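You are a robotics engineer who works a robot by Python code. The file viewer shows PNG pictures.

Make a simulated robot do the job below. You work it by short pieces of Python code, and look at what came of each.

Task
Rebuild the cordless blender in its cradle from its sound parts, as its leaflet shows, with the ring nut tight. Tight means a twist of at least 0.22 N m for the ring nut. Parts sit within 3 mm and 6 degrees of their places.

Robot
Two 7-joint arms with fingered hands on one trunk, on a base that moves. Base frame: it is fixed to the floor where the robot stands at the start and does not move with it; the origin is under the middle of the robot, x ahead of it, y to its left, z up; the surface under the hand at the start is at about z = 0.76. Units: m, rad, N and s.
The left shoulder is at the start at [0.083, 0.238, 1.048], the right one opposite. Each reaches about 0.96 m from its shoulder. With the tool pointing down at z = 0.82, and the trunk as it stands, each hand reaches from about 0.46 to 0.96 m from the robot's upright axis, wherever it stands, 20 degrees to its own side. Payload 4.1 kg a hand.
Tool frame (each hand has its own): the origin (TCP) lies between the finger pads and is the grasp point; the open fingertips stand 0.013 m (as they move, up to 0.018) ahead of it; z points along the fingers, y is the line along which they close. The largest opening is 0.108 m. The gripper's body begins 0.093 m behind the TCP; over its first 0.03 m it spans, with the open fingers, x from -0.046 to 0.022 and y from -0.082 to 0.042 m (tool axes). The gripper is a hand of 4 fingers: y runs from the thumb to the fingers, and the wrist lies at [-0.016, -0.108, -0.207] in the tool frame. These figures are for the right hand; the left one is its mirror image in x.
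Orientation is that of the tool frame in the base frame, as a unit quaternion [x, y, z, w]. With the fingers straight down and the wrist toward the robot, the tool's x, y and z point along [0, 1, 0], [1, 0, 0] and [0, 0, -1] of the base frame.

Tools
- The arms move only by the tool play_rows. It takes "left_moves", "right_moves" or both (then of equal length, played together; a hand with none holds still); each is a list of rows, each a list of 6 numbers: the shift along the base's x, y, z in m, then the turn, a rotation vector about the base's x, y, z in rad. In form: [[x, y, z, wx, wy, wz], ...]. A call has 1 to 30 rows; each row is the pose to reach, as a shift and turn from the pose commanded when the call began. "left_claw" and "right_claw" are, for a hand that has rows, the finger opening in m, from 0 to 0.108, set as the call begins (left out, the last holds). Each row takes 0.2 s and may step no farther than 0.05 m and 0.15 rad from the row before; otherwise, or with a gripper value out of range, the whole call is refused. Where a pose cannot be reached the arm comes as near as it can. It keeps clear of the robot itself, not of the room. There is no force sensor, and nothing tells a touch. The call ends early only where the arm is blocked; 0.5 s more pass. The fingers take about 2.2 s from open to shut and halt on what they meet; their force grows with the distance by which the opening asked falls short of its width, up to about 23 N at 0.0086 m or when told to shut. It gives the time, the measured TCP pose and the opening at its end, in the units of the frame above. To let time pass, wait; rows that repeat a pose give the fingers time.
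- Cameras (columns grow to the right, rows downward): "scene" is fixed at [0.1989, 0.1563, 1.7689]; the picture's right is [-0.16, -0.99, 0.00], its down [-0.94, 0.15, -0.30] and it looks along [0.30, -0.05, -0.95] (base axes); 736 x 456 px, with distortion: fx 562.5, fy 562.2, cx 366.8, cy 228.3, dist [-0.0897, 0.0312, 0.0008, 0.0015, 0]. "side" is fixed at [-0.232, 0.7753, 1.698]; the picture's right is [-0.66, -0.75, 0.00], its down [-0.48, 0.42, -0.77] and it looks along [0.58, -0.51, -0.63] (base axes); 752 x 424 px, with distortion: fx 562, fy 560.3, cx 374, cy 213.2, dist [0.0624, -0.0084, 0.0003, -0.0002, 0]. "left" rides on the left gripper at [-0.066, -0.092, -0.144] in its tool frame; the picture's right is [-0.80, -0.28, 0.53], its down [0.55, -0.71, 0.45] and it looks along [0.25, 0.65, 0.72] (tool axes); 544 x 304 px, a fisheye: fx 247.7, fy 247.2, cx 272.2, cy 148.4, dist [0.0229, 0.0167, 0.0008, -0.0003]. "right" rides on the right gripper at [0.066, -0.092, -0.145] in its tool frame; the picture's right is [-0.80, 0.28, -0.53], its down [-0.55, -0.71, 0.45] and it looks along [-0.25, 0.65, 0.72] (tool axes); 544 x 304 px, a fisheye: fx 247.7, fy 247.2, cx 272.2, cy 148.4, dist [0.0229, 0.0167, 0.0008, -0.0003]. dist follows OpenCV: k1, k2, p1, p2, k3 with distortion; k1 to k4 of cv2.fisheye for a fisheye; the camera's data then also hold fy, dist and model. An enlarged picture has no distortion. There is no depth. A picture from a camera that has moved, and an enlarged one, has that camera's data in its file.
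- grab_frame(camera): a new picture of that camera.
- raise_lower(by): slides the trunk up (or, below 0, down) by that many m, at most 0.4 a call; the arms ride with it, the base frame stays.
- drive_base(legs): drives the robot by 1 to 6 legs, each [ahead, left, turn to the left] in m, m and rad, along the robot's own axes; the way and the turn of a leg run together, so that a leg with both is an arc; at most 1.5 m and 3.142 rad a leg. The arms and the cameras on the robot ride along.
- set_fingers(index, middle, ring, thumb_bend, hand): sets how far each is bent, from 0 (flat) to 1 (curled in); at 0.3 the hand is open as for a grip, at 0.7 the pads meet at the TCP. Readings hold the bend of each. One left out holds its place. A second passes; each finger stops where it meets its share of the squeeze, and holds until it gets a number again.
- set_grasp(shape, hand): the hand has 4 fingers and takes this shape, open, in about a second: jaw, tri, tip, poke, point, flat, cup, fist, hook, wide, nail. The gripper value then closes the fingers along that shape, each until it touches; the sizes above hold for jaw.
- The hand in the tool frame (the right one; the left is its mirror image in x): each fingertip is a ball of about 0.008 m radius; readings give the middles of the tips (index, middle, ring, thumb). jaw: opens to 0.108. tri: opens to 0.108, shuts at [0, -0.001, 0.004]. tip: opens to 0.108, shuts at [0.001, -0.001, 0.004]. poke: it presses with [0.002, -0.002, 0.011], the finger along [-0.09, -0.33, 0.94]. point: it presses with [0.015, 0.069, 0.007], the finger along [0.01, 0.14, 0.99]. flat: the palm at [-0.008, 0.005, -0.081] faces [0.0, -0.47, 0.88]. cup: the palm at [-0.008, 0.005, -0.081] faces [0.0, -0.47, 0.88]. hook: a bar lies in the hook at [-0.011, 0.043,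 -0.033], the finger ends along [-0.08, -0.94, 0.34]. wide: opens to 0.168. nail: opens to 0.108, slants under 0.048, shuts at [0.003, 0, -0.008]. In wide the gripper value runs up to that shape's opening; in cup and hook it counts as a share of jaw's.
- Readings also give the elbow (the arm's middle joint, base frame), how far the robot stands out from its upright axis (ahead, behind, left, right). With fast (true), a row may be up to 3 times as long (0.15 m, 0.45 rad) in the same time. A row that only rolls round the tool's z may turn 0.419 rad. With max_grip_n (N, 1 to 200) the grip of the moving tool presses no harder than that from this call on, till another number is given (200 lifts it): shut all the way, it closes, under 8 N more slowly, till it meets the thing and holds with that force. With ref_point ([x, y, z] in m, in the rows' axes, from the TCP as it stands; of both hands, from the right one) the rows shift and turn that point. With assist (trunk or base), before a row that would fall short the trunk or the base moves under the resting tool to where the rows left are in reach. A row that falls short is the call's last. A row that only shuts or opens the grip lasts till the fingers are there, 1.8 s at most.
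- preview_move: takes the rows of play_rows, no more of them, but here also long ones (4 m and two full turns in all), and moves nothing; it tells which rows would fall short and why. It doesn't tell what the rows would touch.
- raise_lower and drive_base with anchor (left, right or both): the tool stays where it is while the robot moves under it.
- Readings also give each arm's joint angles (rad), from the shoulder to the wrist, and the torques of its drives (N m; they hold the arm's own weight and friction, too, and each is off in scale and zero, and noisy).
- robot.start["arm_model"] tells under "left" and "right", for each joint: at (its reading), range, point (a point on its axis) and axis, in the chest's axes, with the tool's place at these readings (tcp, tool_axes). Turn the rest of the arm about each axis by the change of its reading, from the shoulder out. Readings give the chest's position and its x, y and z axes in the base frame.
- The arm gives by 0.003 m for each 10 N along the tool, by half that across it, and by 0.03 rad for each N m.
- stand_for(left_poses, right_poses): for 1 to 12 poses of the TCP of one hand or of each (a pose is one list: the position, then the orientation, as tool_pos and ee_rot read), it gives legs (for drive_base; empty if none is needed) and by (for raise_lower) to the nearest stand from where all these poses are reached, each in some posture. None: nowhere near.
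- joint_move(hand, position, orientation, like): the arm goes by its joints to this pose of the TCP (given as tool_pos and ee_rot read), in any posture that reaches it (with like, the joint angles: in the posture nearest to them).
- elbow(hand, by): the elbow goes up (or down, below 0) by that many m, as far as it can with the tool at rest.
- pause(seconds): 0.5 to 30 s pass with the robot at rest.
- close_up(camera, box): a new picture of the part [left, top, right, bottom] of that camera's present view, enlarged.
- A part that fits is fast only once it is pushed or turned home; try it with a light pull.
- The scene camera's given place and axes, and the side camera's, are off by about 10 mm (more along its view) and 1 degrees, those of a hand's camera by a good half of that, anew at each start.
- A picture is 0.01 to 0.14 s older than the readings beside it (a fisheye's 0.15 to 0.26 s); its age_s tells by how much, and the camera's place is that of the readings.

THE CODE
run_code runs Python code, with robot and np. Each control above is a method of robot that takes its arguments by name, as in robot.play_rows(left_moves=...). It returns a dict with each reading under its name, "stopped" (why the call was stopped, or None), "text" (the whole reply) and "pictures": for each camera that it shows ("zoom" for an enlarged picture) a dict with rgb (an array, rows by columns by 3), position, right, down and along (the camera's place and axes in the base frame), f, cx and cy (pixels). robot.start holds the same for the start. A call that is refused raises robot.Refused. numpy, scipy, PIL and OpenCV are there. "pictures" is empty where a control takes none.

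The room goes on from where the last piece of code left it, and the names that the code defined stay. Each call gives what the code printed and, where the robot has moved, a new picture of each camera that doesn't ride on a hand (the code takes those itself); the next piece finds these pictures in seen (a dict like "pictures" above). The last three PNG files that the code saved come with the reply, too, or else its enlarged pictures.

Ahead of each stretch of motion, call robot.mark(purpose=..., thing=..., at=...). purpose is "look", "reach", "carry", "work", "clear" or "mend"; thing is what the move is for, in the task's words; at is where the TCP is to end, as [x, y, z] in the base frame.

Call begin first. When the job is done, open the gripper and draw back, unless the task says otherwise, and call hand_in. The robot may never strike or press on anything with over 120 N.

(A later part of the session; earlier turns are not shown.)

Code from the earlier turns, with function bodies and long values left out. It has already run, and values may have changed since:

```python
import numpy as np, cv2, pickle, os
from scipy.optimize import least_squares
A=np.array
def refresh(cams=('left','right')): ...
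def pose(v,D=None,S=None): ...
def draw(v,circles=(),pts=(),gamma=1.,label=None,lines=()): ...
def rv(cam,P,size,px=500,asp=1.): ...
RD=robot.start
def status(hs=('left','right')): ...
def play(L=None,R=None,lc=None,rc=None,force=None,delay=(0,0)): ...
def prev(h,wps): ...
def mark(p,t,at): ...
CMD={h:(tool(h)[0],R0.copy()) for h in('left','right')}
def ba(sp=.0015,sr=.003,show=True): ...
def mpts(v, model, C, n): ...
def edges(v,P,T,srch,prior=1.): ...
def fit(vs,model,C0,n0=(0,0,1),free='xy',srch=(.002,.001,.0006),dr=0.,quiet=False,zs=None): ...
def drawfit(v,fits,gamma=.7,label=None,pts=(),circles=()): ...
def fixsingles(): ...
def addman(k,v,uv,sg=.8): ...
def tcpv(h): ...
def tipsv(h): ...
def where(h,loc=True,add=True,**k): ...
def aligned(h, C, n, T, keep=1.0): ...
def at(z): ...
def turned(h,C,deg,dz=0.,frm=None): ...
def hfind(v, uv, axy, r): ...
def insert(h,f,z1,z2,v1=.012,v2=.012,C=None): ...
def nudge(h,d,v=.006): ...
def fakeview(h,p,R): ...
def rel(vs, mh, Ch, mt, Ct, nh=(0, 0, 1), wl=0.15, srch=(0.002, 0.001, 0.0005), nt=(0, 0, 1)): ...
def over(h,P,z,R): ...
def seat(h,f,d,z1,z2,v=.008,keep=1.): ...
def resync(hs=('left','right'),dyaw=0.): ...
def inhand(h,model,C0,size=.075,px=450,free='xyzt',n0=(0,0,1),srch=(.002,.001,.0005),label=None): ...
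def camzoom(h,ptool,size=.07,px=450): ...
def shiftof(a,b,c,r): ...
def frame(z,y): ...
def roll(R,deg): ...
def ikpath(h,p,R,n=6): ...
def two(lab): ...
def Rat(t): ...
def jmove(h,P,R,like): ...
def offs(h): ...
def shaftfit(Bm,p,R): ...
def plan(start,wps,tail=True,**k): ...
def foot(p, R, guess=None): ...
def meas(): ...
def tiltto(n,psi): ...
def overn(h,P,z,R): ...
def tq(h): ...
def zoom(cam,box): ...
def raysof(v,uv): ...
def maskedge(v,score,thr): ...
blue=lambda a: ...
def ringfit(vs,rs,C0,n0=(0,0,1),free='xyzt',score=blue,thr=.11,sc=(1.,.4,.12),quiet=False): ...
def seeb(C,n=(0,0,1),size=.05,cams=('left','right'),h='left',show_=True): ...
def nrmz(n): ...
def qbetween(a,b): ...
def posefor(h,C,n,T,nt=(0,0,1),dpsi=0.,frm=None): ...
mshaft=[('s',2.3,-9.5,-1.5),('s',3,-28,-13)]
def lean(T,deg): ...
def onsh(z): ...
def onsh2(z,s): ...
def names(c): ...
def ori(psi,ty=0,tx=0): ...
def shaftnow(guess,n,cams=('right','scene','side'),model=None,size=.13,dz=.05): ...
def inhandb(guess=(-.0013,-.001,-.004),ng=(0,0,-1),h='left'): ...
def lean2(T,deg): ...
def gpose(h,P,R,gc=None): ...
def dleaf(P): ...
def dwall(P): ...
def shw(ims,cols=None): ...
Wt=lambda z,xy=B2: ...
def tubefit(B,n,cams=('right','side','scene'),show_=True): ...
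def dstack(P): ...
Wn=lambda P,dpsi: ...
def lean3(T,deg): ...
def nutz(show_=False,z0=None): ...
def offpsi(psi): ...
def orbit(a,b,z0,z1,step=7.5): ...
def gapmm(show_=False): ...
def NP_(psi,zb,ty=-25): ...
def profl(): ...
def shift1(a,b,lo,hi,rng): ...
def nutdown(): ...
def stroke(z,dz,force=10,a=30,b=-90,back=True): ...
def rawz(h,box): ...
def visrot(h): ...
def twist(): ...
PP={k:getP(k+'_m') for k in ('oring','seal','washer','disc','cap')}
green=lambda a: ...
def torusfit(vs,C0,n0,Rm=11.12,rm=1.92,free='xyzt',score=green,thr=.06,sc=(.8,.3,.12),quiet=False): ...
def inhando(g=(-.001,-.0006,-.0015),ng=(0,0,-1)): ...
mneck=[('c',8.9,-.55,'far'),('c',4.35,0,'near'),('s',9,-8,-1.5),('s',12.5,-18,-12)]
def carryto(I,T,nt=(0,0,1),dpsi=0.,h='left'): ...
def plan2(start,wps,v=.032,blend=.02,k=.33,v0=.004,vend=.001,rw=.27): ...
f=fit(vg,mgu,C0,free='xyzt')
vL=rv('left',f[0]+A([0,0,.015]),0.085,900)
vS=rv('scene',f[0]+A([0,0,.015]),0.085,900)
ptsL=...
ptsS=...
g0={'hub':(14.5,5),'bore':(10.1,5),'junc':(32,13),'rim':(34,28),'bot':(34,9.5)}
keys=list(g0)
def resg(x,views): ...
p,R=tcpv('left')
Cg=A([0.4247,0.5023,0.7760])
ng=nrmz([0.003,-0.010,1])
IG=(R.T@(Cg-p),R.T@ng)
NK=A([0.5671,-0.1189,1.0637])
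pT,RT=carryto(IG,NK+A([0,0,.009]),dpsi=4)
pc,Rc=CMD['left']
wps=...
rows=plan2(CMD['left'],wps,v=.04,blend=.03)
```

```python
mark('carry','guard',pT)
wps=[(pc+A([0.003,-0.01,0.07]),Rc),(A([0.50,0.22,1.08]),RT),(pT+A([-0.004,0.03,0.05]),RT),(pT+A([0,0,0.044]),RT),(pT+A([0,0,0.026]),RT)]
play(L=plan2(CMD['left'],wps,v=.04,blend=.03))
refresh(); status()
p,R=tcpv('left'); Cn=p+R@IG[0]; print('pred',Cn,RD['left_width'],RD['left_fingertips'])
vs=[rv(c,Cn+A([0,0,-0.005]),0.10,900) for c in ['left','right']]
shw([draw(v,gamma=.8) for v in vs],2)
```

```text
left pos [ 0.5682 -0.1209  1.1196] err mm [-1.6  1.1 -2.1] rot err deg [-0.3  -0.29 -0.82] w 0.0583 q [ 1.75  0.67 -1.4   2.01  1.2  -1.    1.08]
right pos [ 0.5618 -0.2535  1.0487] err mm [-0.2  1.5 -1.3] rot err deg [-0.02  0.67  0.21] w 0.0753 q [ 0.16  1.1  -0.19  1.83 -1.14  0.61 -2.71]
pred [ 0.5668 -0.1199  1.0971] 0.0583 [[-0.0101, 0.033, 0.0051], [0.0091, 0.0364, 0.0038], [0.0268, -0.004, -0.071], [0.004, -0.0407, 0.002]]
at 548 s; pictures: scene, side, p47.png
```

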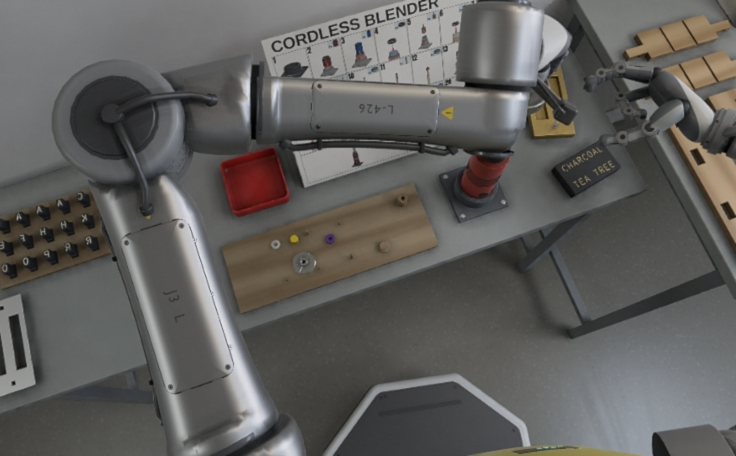

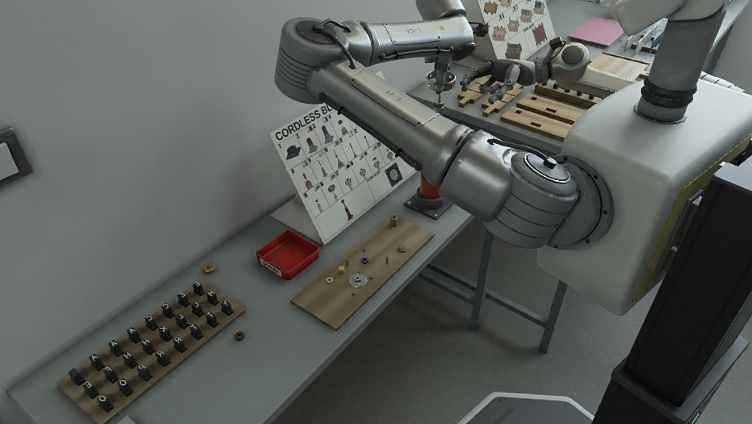

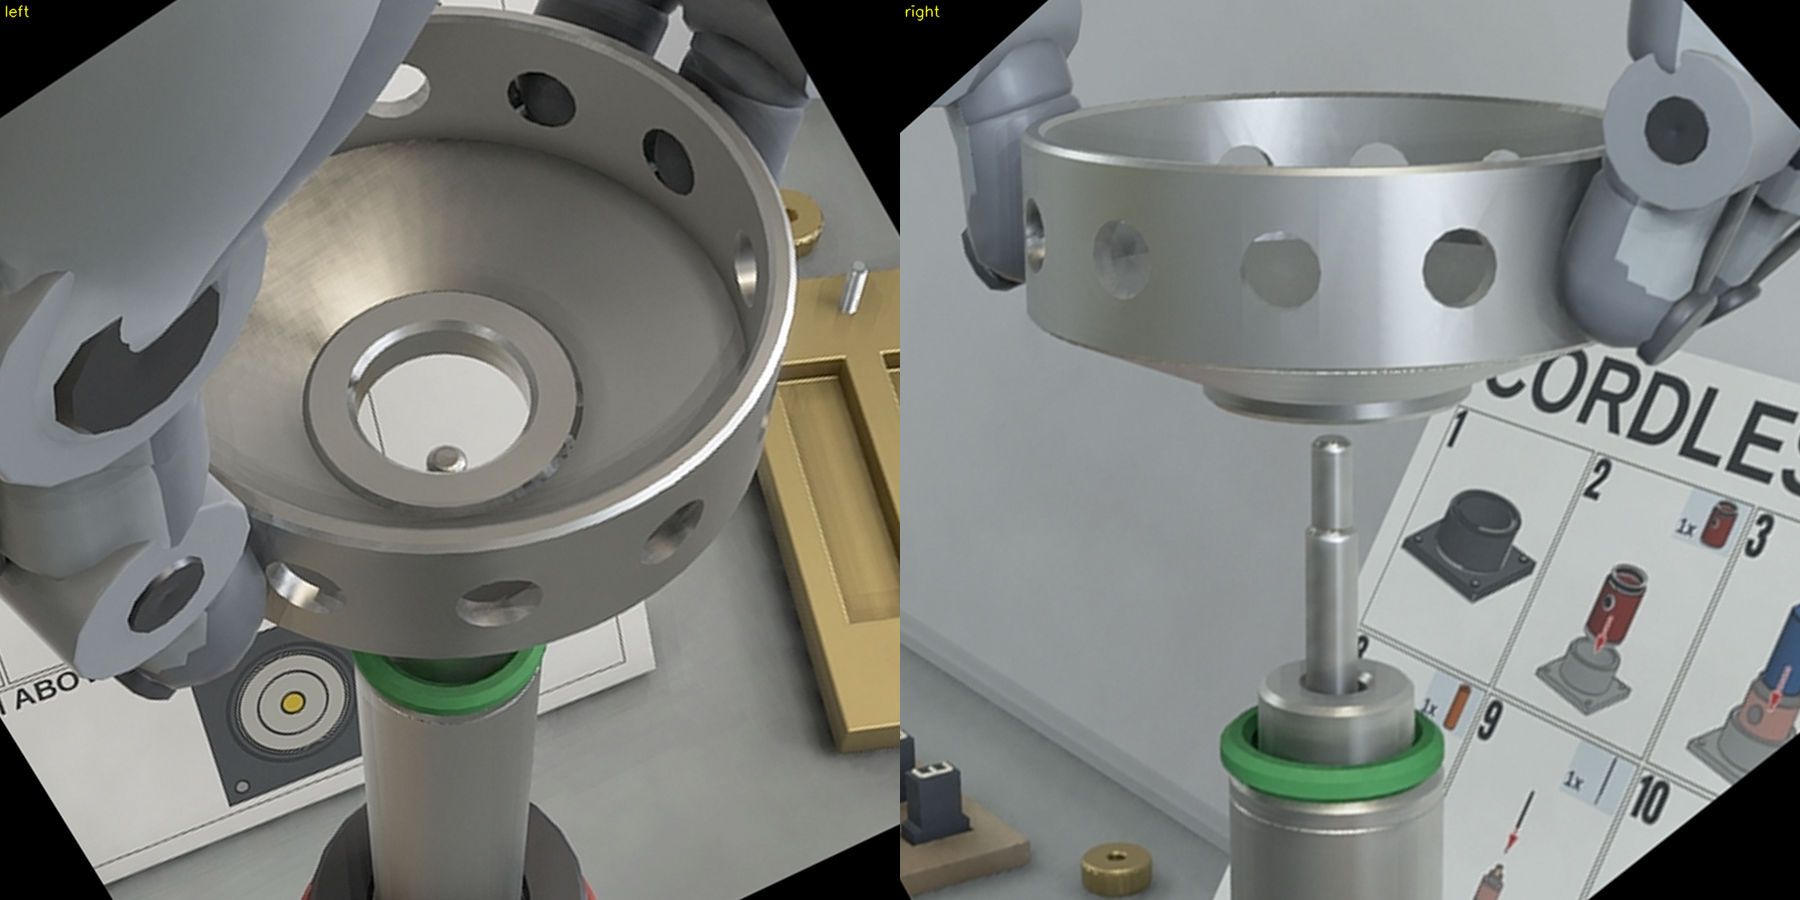

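```python
mgL=[('c',14.9,4.4,'all'),('c',9.45,4.4,'near'),('c',9.45,0.6,'far')]
mgR=[('c',14.6,0.3,'near'),('s',15,0.8,2.4),('c',34,28,'far')]
fl=fit([vs[0]],mgL,Cn,free='xy'); fr=fit([vs[1]],mgR,Cn,free='xz')
fb=fit([vs[1]],[('c',34,28,'far'),('c',34,10,'near'),('s',34,11,27),('c',14.6,0.3,'near'),('s',15,0.8,2.4)],Cn,free='xyzt')
fn_=fit([vs[1]],mneck,NK,free='xz'); ft_=fit([vs[1]],mshaft,NK+A([0,0,.0286]),free='xz')
mtube=[('s',12.5,-40,-12)]
ftl=fit([vs[0]],mtube,NK,free='y'); ftr=fit([vs[1]],mtube,NK,free='x')
shw([drawfit(vs[0],[fl,ftl]),drawfit(vs[1],[fr,fn_,ftr])],2)
```

```text
fit [ 0.567  -0.1191  1.0971] tilt deg [0. 0.] ['left 77%'] 
fit [ 0.5652 -0.1199  1.0988] tilt deg [0. 0.] ['right 52%'] 
fit [ 0.5645 -0.1246  1.1002] tilt deg [-0.23  1.34] ['right 49%'] 
fit [ 0.5655 -0.1189  1.0646] tilt deg [ 0. -0.] ['right 86%'] 
fit [ 0.5679 -0.1189  1.0923] tilt deg [ 0. -0.] ['right 51%'] 
fit [ 0.5671 -0.1197  1.0637] tilt deg [0. 0.] ['left 77%'] 
fit [ 0.5656 -0.1189  1.0637] tilt deg [ 0. -0.] ['right 47%']
at 548 s; pictures: p48.png
```

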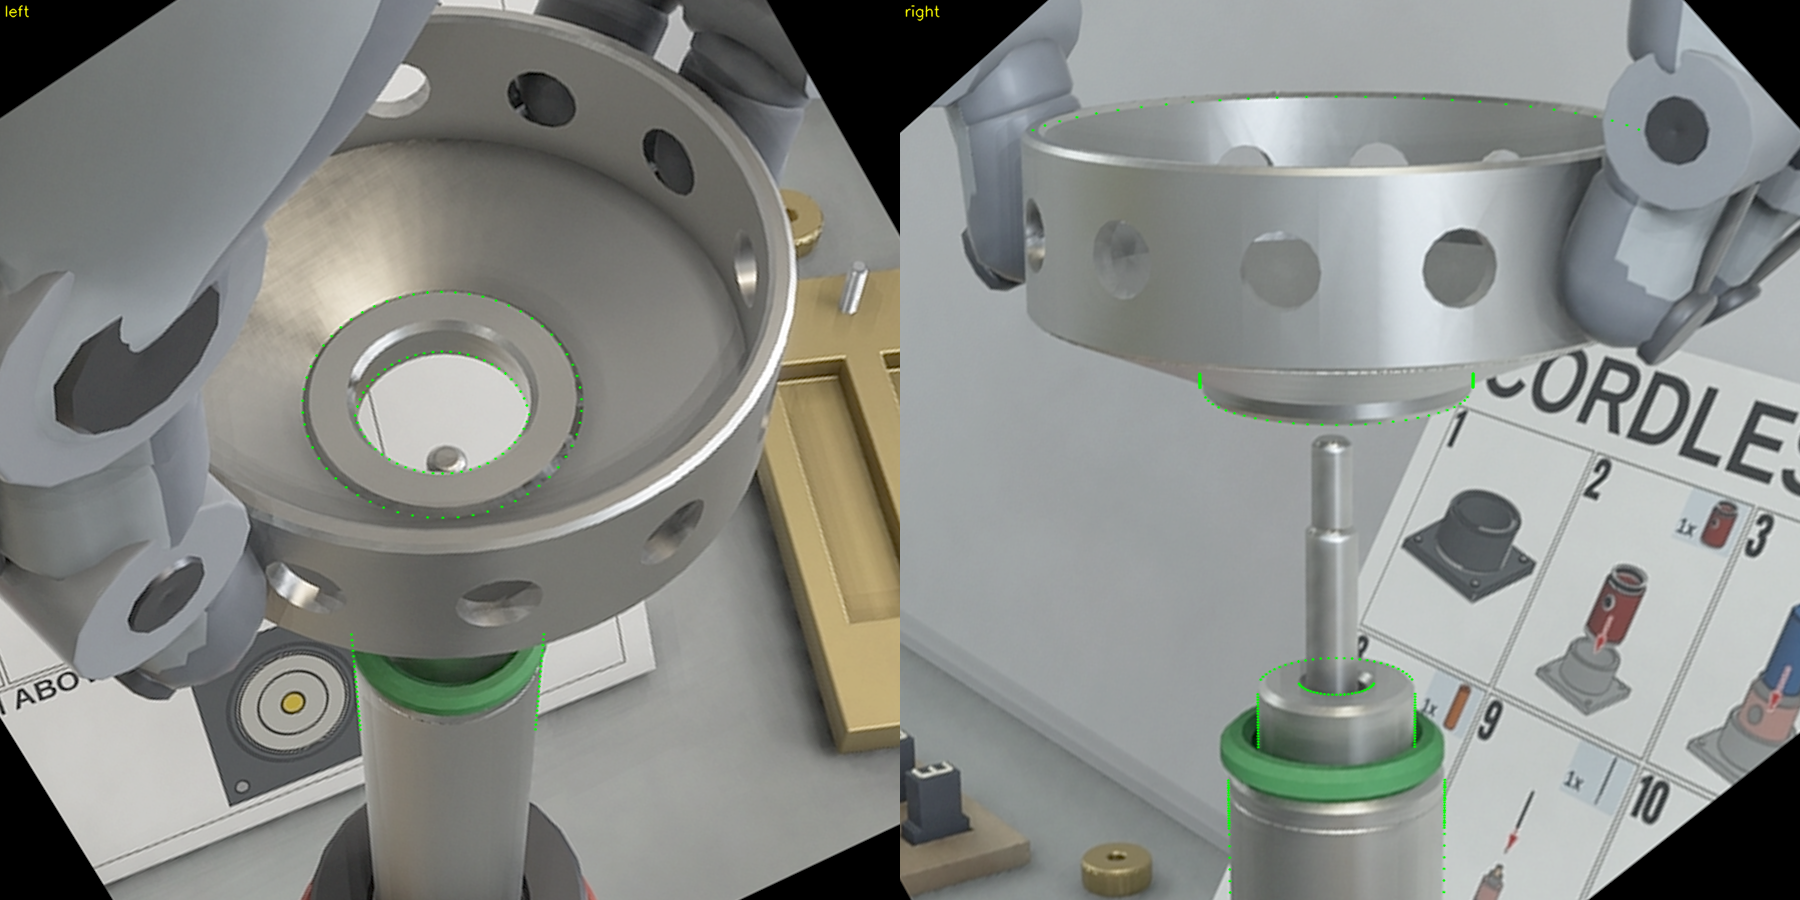

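```python
pc,Rc=CMD['left']
play(L=plan2(CMD['left'],[(pc+A([-.0003,-.0005,-.0308]),Rc)],v=.012))
def gchk(dz0):
    refresh(); p,R=tcpv('left'); Cn=p+R@IG[0]; print('pred',Cn,'vis-cmd',np.round((p-CMD['left'][0])*1e3,1),RD['left_width'],np.round(tq('left'),2))
    vs=[rv(c,NK+A([0,0,0.002]),0.06,900) for c in ['left','right']]
    fl=fit([vs[0]],mgL,Cn,free='xy'); fr=fit([vs[1]],mgR[:2],A([fl[0][0]-.0012,fl[0][1],Cn[2]+.0015]),free='xz')
    fn_=fit([vs[1]],[('s',9,-5,-1.5),('s',12.5,-30,-12)],NK+A([-.0012,0,.0008]),free='x')
    ftl=fit([vs[0]],[('c',4.35,0,'near'),('c',8.9,-.55,'far')],NK,free='xy')
    shw([drawfit(vs[0],[fl,ftl]),drawfit(vs[1],[fr,fn_])],2); return vs
vs=gchk(0)
```

```text
pred [ 0.567  -0.1192  1.0684] vis-cmd [-0.9  0.8 -0.5] 0.0584 [21.11  8.19 10.8  -2.88 -1.28  0.52  0.03]
fit [ 0.5672 -0.1183  1.0684] tilt deg [0. 0.] ['left 79%'] 
fit [ 0.5652 -0.1183  1.0704] tilt deg [ 0. -0.] ['right 47%'] 
fit [ 0.5655 -0.1189  1.0645] tilt deg [-0. -0.] ['right 93%'] 
fit [ 0.5683 -0.1183  1.0637] tilt deg [0. 0.] ['left 74%']
at 550 s; pictures: scene, side, p49.png
```

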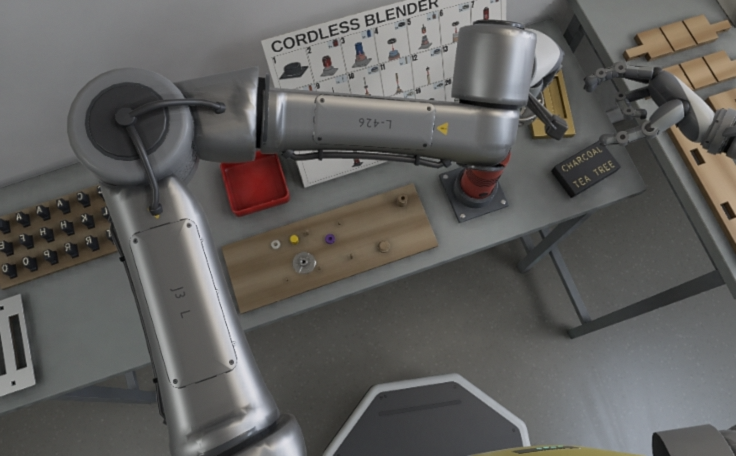

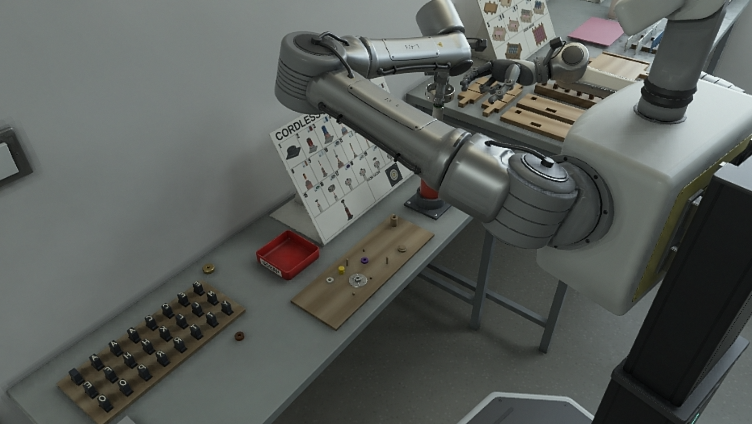

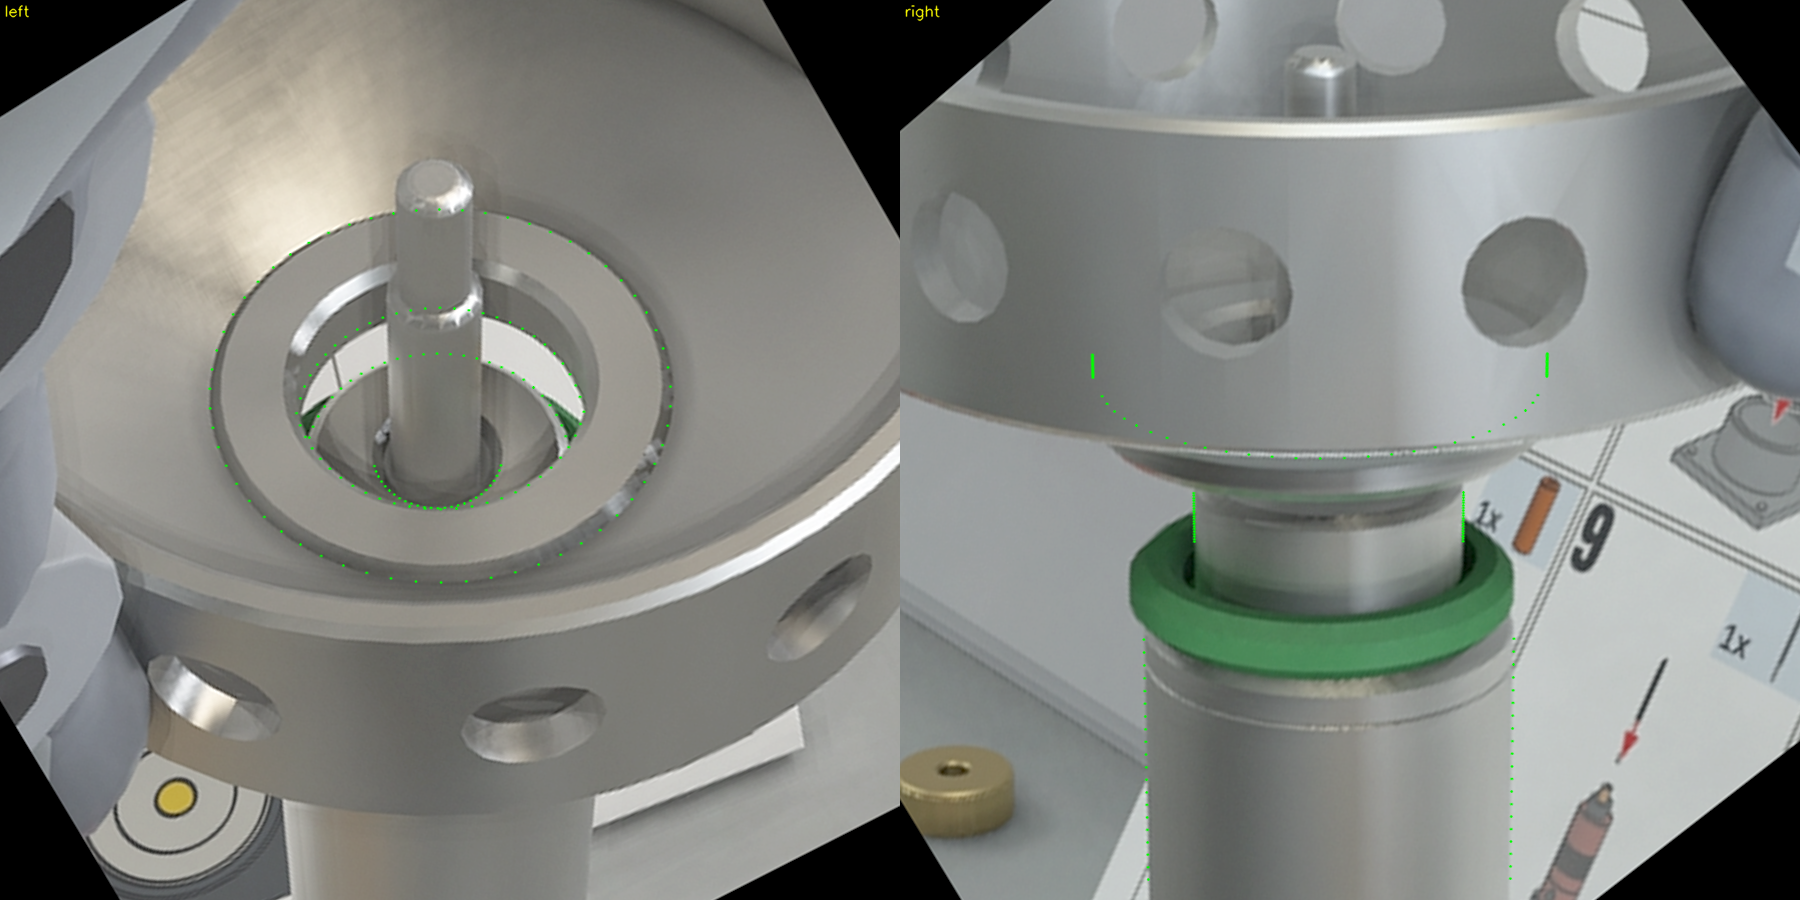

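```python
nudge('left',[.00075,.0001,-.0024],v=.003)
vs=gchk(0)
```

```text
pred [ 0.5683 -0.1197  1.0663] vis-cmd [-0.3  0.2 -0.2] 0.0584 [21.16  7.66 10.66 -2.4  -1.31  0.44 -0.01]
fit [ 0.5684 -0.1188  1.0663] tilt deg [-0. -0.] ['left 74%'] 
fit [ 0.5658 -0.1188  1.0679] tilt deg [-0. -0.] ['right 46%'] 
fit [ 0.5657 -0.1189  1.0645] tilt deg [ 0. -0.] ['right 73%'] 
fit [ 0.5691 -0.119   1.0637] tilt deg [ 0. -0.] ['left 85%']
at 552 s; pictures: scene, side, p50.png
```

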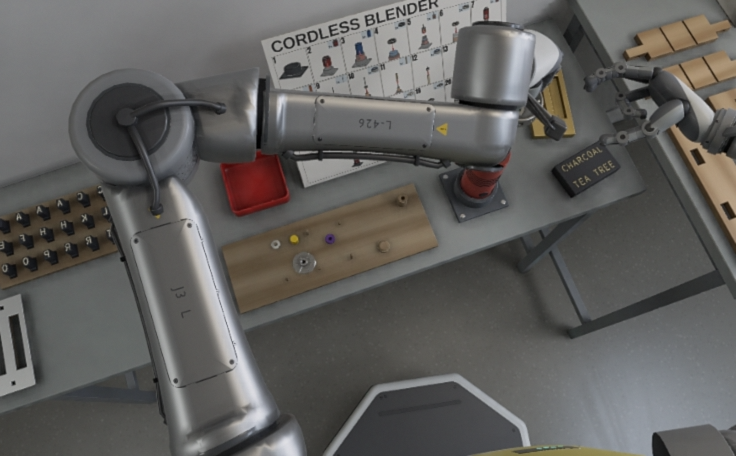

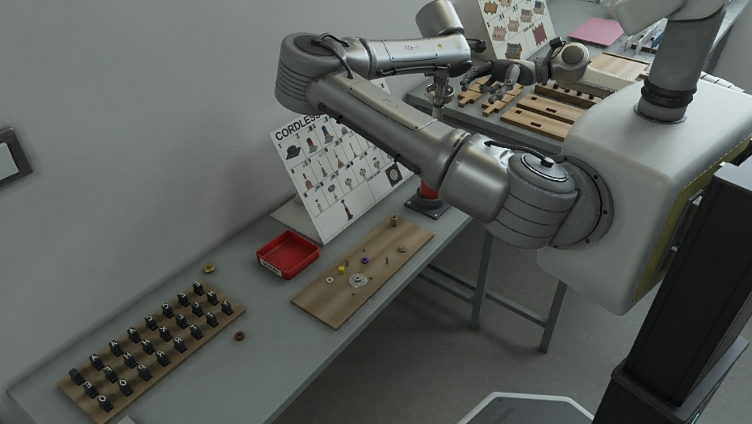

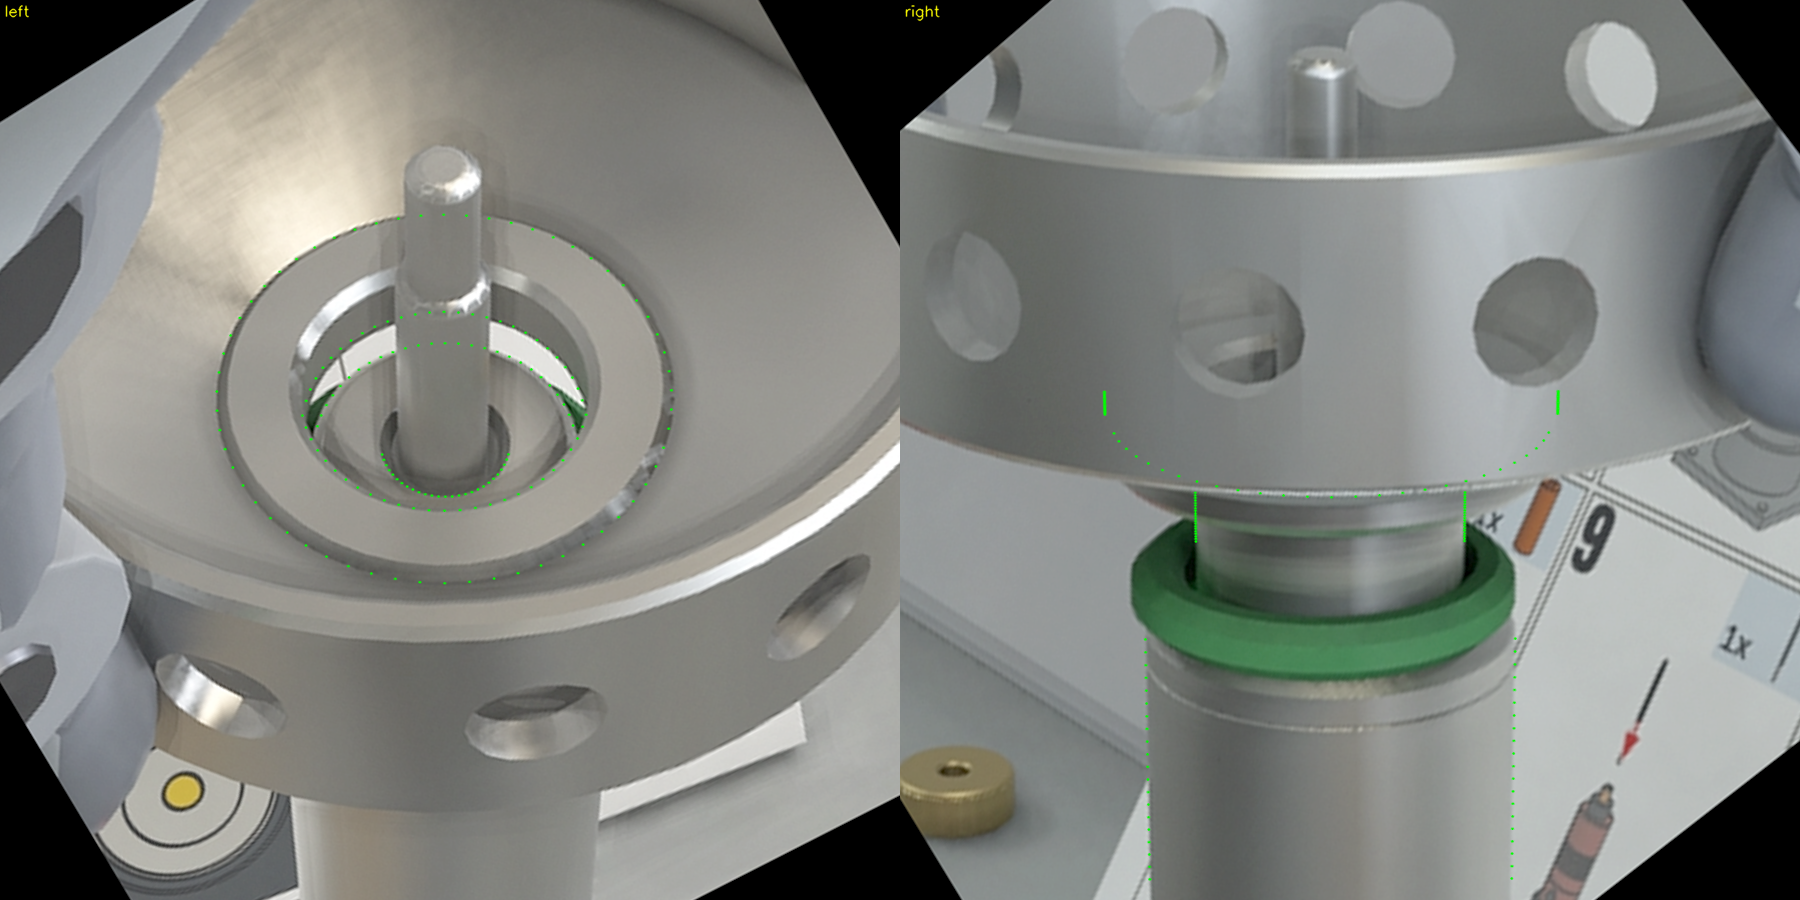

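```python
t0=tq('left').copy()
nudge('left',[0,0,-.0035],v=.002)
print('dtq',np.round(tq('left')-t0,2))
vs=gchk(0)
```

```text
dtq [-0.23  0.17 -0.23  0.07  0.01  0.09 -0.03]
pred [ 0.5678 -0.1202  1.0633] vis-cmd [-0.8 -0.3  0.3] 0.0584 [20.93  7.83 10.43 -2.33 -1.3   0.53 -0.04]
fit [ 0.5678 -0.1193  1.0633] tilt deg [ 0. -0.] ['left 75%'] 
fit [ 0.5656 -0.1193  1.0655] tilt deg [0. 0.] ['right 46%'] 
fit [ 0.5657 -0.1189  1.0645] tilt deg [0. 0.] ['right 53%'] 
fit [ 0.568  -0.1199  1.0637] tilt deg [ 0. -0.] ['left 72%']
at 553 s; pictures: scene, side, p51.png
```

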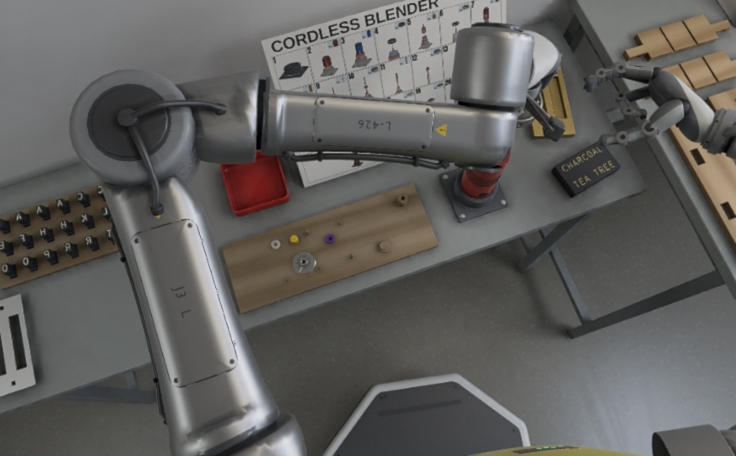

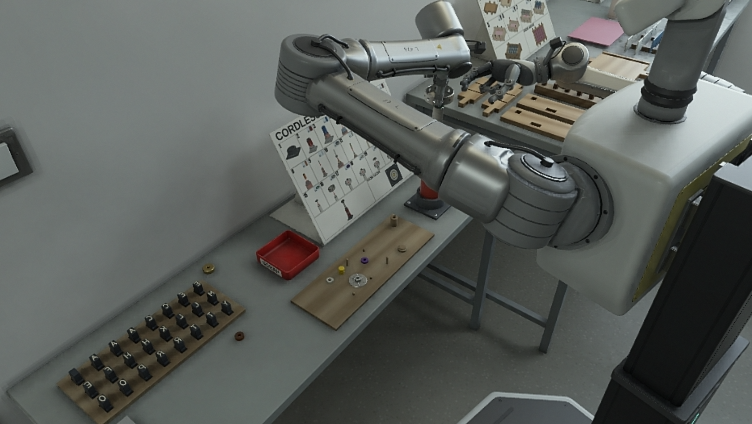

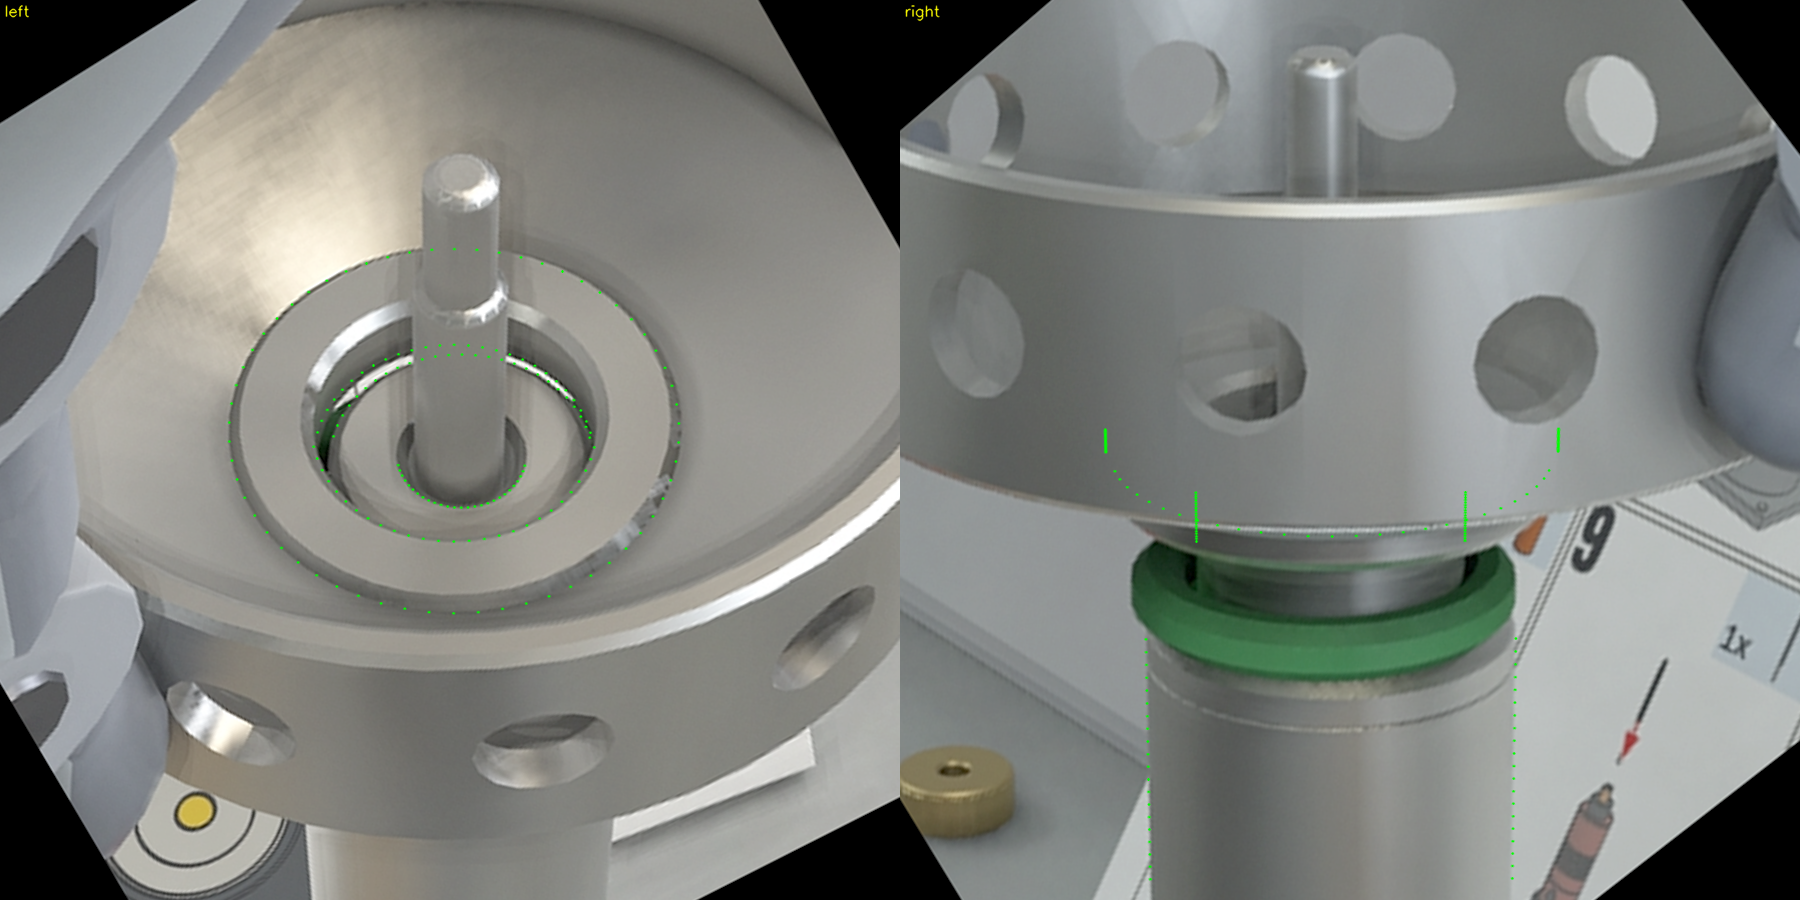

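```python
pc,Rc=CMD['left']
play(L=[(pc+A([0,-.0003,0]),Rc),(pc+A([0,-.0004,-.0004]),Rc),(pc+A([0,-.0004,-.0015]),Rc),(pc+A([0,-.0004,-.0028]),Rc),(pc+A([0,-.0004,-.003]),Rc)])
print('dtq',np.round(tq('left')-t0,2))
vs=gchk(0)
```

```text
dtq [-0.52 -0.2  -0.4  -0.08  0.    0.04 -0.06]
pred [ 0.5691 -0.1186  1.0596] vis-cmd [ 0.5  1.7 -0.4] 0.0584 [20.64  7.46 10.26 -2.48 -1.31  0.48 -0.07]
fit [ 0.5702 -0.118   1.0596] tilt deg [0. 0.] ['left 43%'] 
fit [ 0.5698 -0.118   1.0586] tilt deg [-0.  0.] ['right 16%'] 
fit [ 0.5657 -0.1189  1.0645] tilt deg [0. 0.] ['right 48%'] 
fit [ 0.5689 -0.1183  1.0637] tilt deg [-0.  0.] ['left 68%']
at 555 s; pictures: scene, side, p52.png
```

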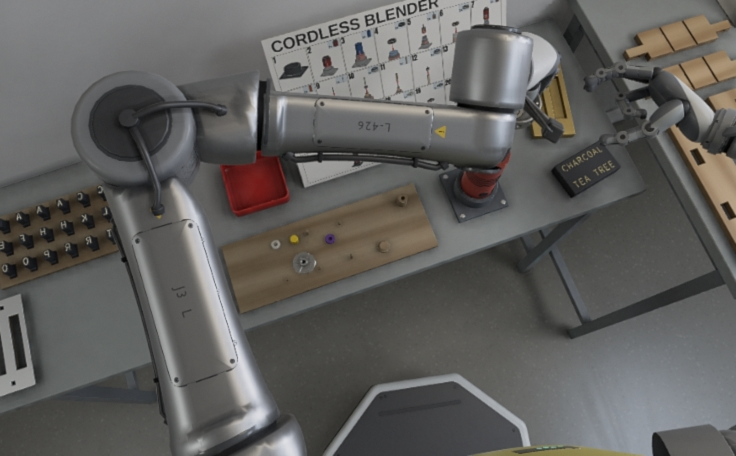

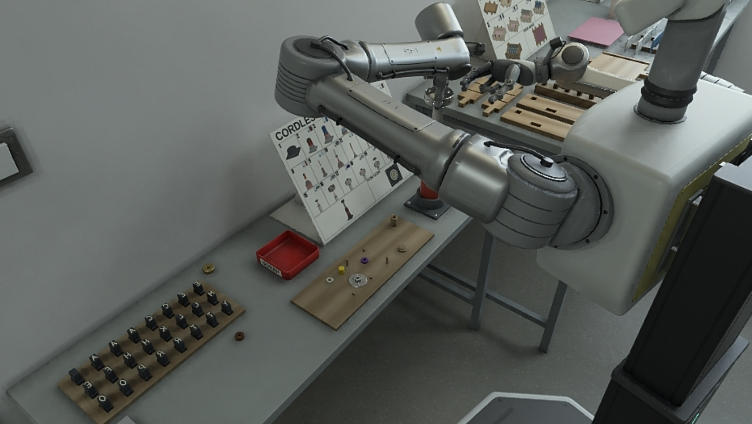

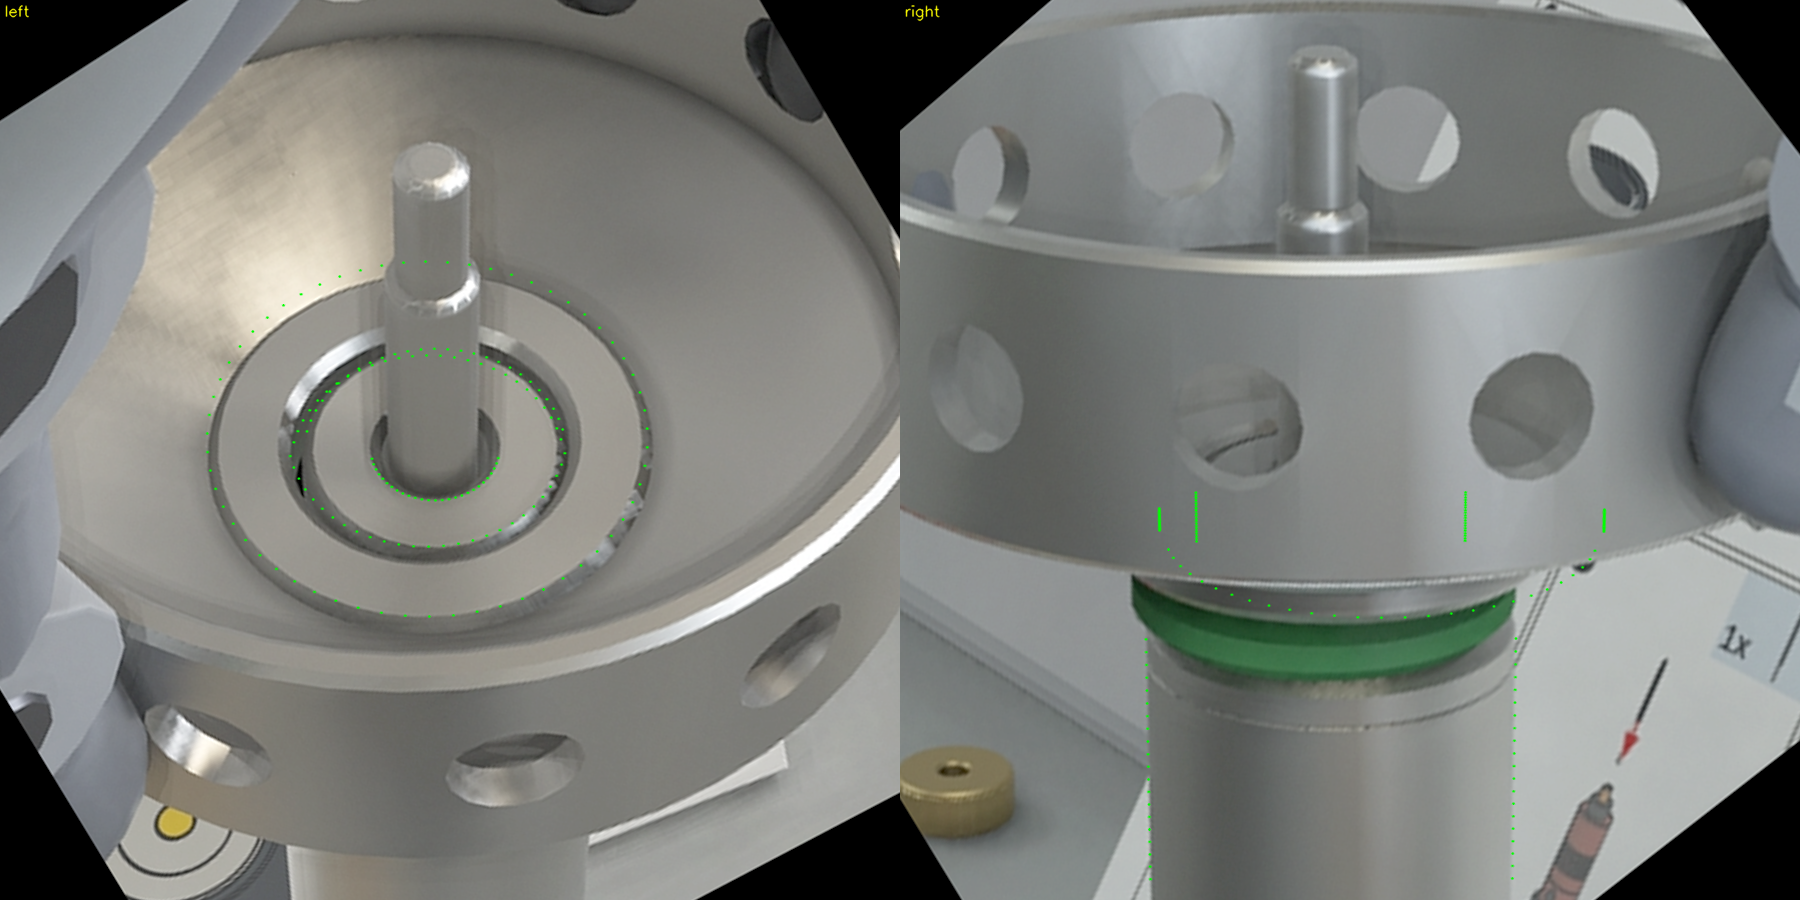

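```python
mark('work','guard',CMD['left'][0]+A([0,0,-.0035]))
nudge('left',[0,-.0002,-.0035],v=.002)
print('dtq',np.round(tq('left')-t0,2))
vs=gchk(0)
```

```text
dtq [-2.11 -1.31 -1.73  0.4   0.48 -0.1   0.03]
pred [ 0.5671 -0.1191  1.058 ] vis-cmd [-1.5  1.4  1.5] 0.0588 [19.05  6.35  8.93 -2.   -0.83  0.34  0.02]
fit [ 0.5677 -0.1179  1.058 ] tilt deg [-0. -0.] ['left 61%'] 
fit [ 0.5658 -0.1179  1.0597] tilt deg [0. 0.] ['right 29%'] 
fit [ 0.5655 -0.1189  1.0645] tilt deg [ 0. -0.] ['right 51%'] 
fit [ 0.5673 -0.1179  1.0637] tilt deg [0. 0.] ['left 64%']
at 556 s; pictures: scene, side, p53.png
```

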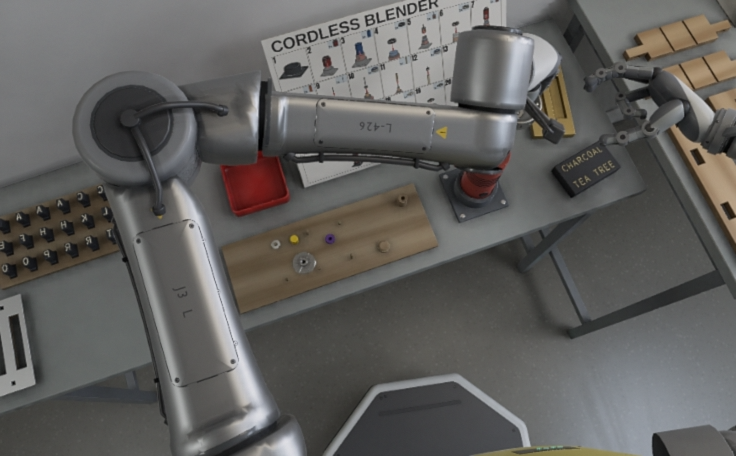

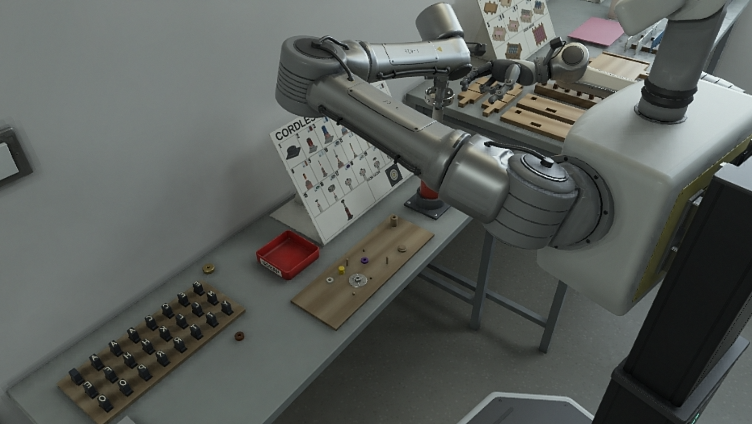

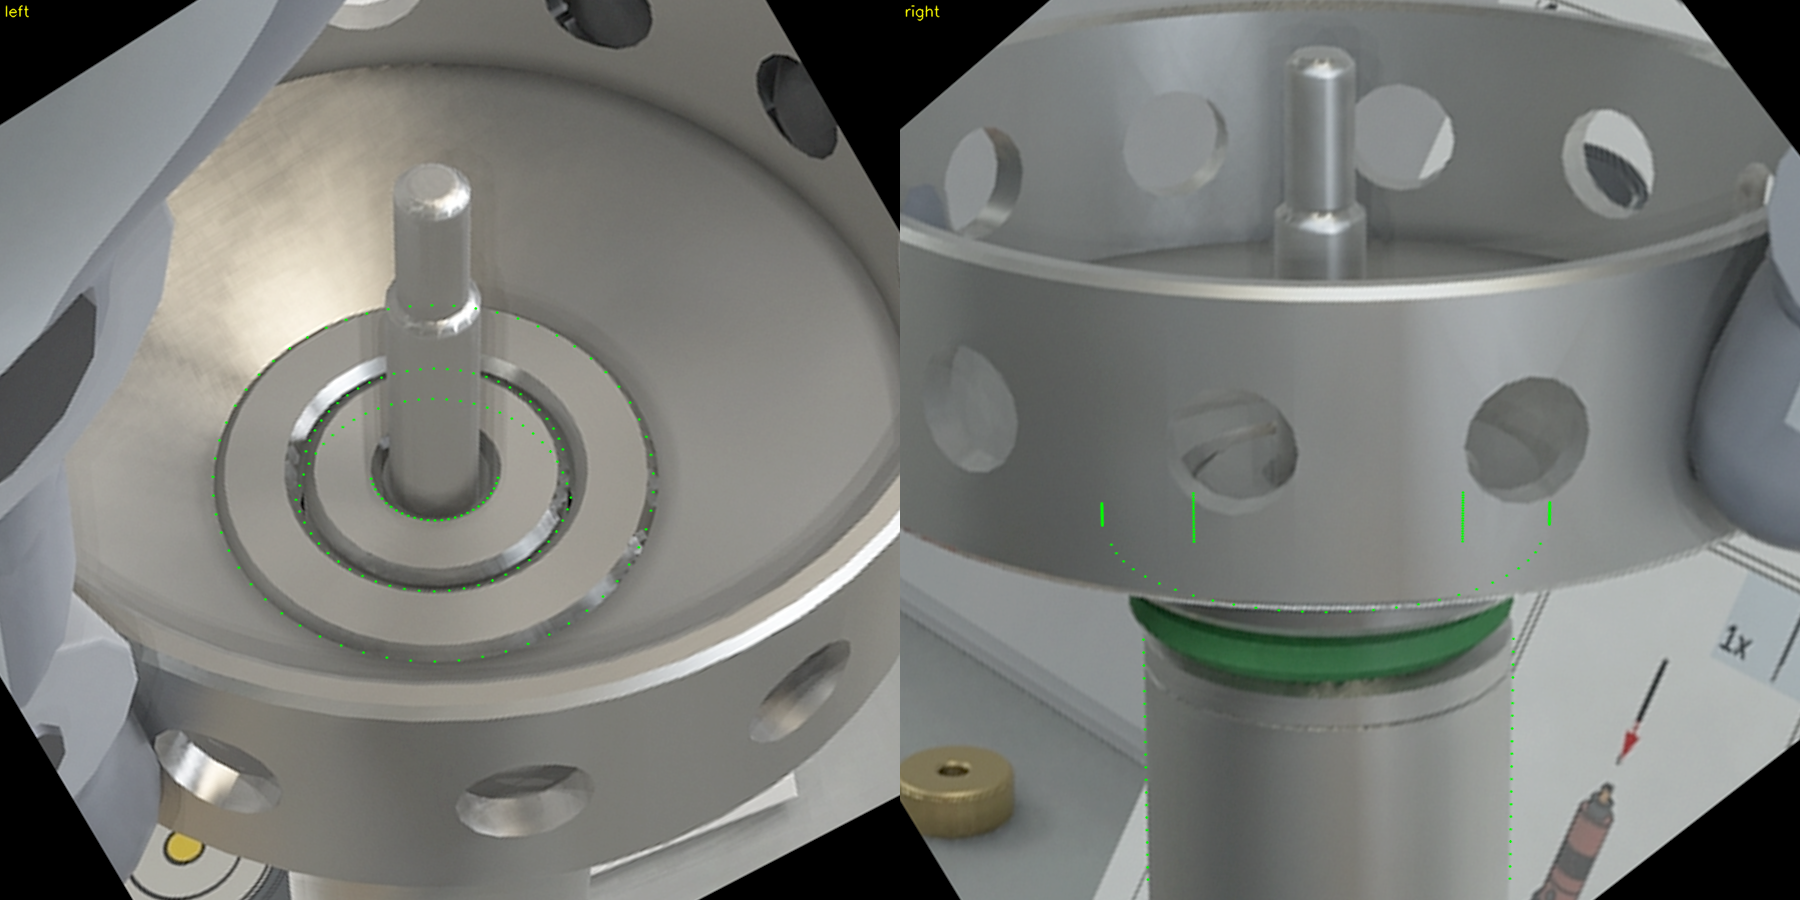

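```python
pc,Rc=CMD['left']
mark('clear','guard',pc+A([0,0,.05]))
play(L=[(pc+A([0,0,.001]),Rc)],lc=.088)
print(RD['left_width'])
for psi in (0,-10,-75):
    pp,RR_=gpose('left',A([0.5052,0.1644,0.766+.0026]),ori(psi,0,-2.5),gc=[-.0012,-.0005,0])
    print(psi,pp); print(ikpath('left',pp,RR_,20))
print(PP)
```

```text
0.0864
0 [0.5066 0.165  0.7696]
(array([ 0.5234,  0.8503, -1.2385,  2.164 ,  0.0556, -1.3601,  1.4759]), (np.float64(1.8738253502001447e-05), np.float64(0.24000068683579245)))
-10 [0.5068 0.1649 0.7696]
(array([ 0.5116,  0.8977, -1.2195,  2.1652,  0.0907, -1.2046,  1.3249]), (np.float64(1.746534553317391e-05), np.float64(0.24499115384666093)))
-75 [0.5074 0.1636 0.7696]
(array([ 0.4826,  0.9153, -0.8525,  2.0333,  1.1947, -0.9178, -0.3865]), (np.float64(8.179329708171303e-06), np.float64(0.3328497950560614)))
{'oring': array([0.4773, 0.0691, 0.7756]), 'seal': array([0.5052, 0.1644, 0.7724]), 'washer': array([0.5091, 0.2651, 0.7698]), 'disc': array([0.4675, 0.2173, 0.7762]), 'cap': array([0.5112, 0.2293, 0.7818])}
at 558 s; pictures: scene, side
```

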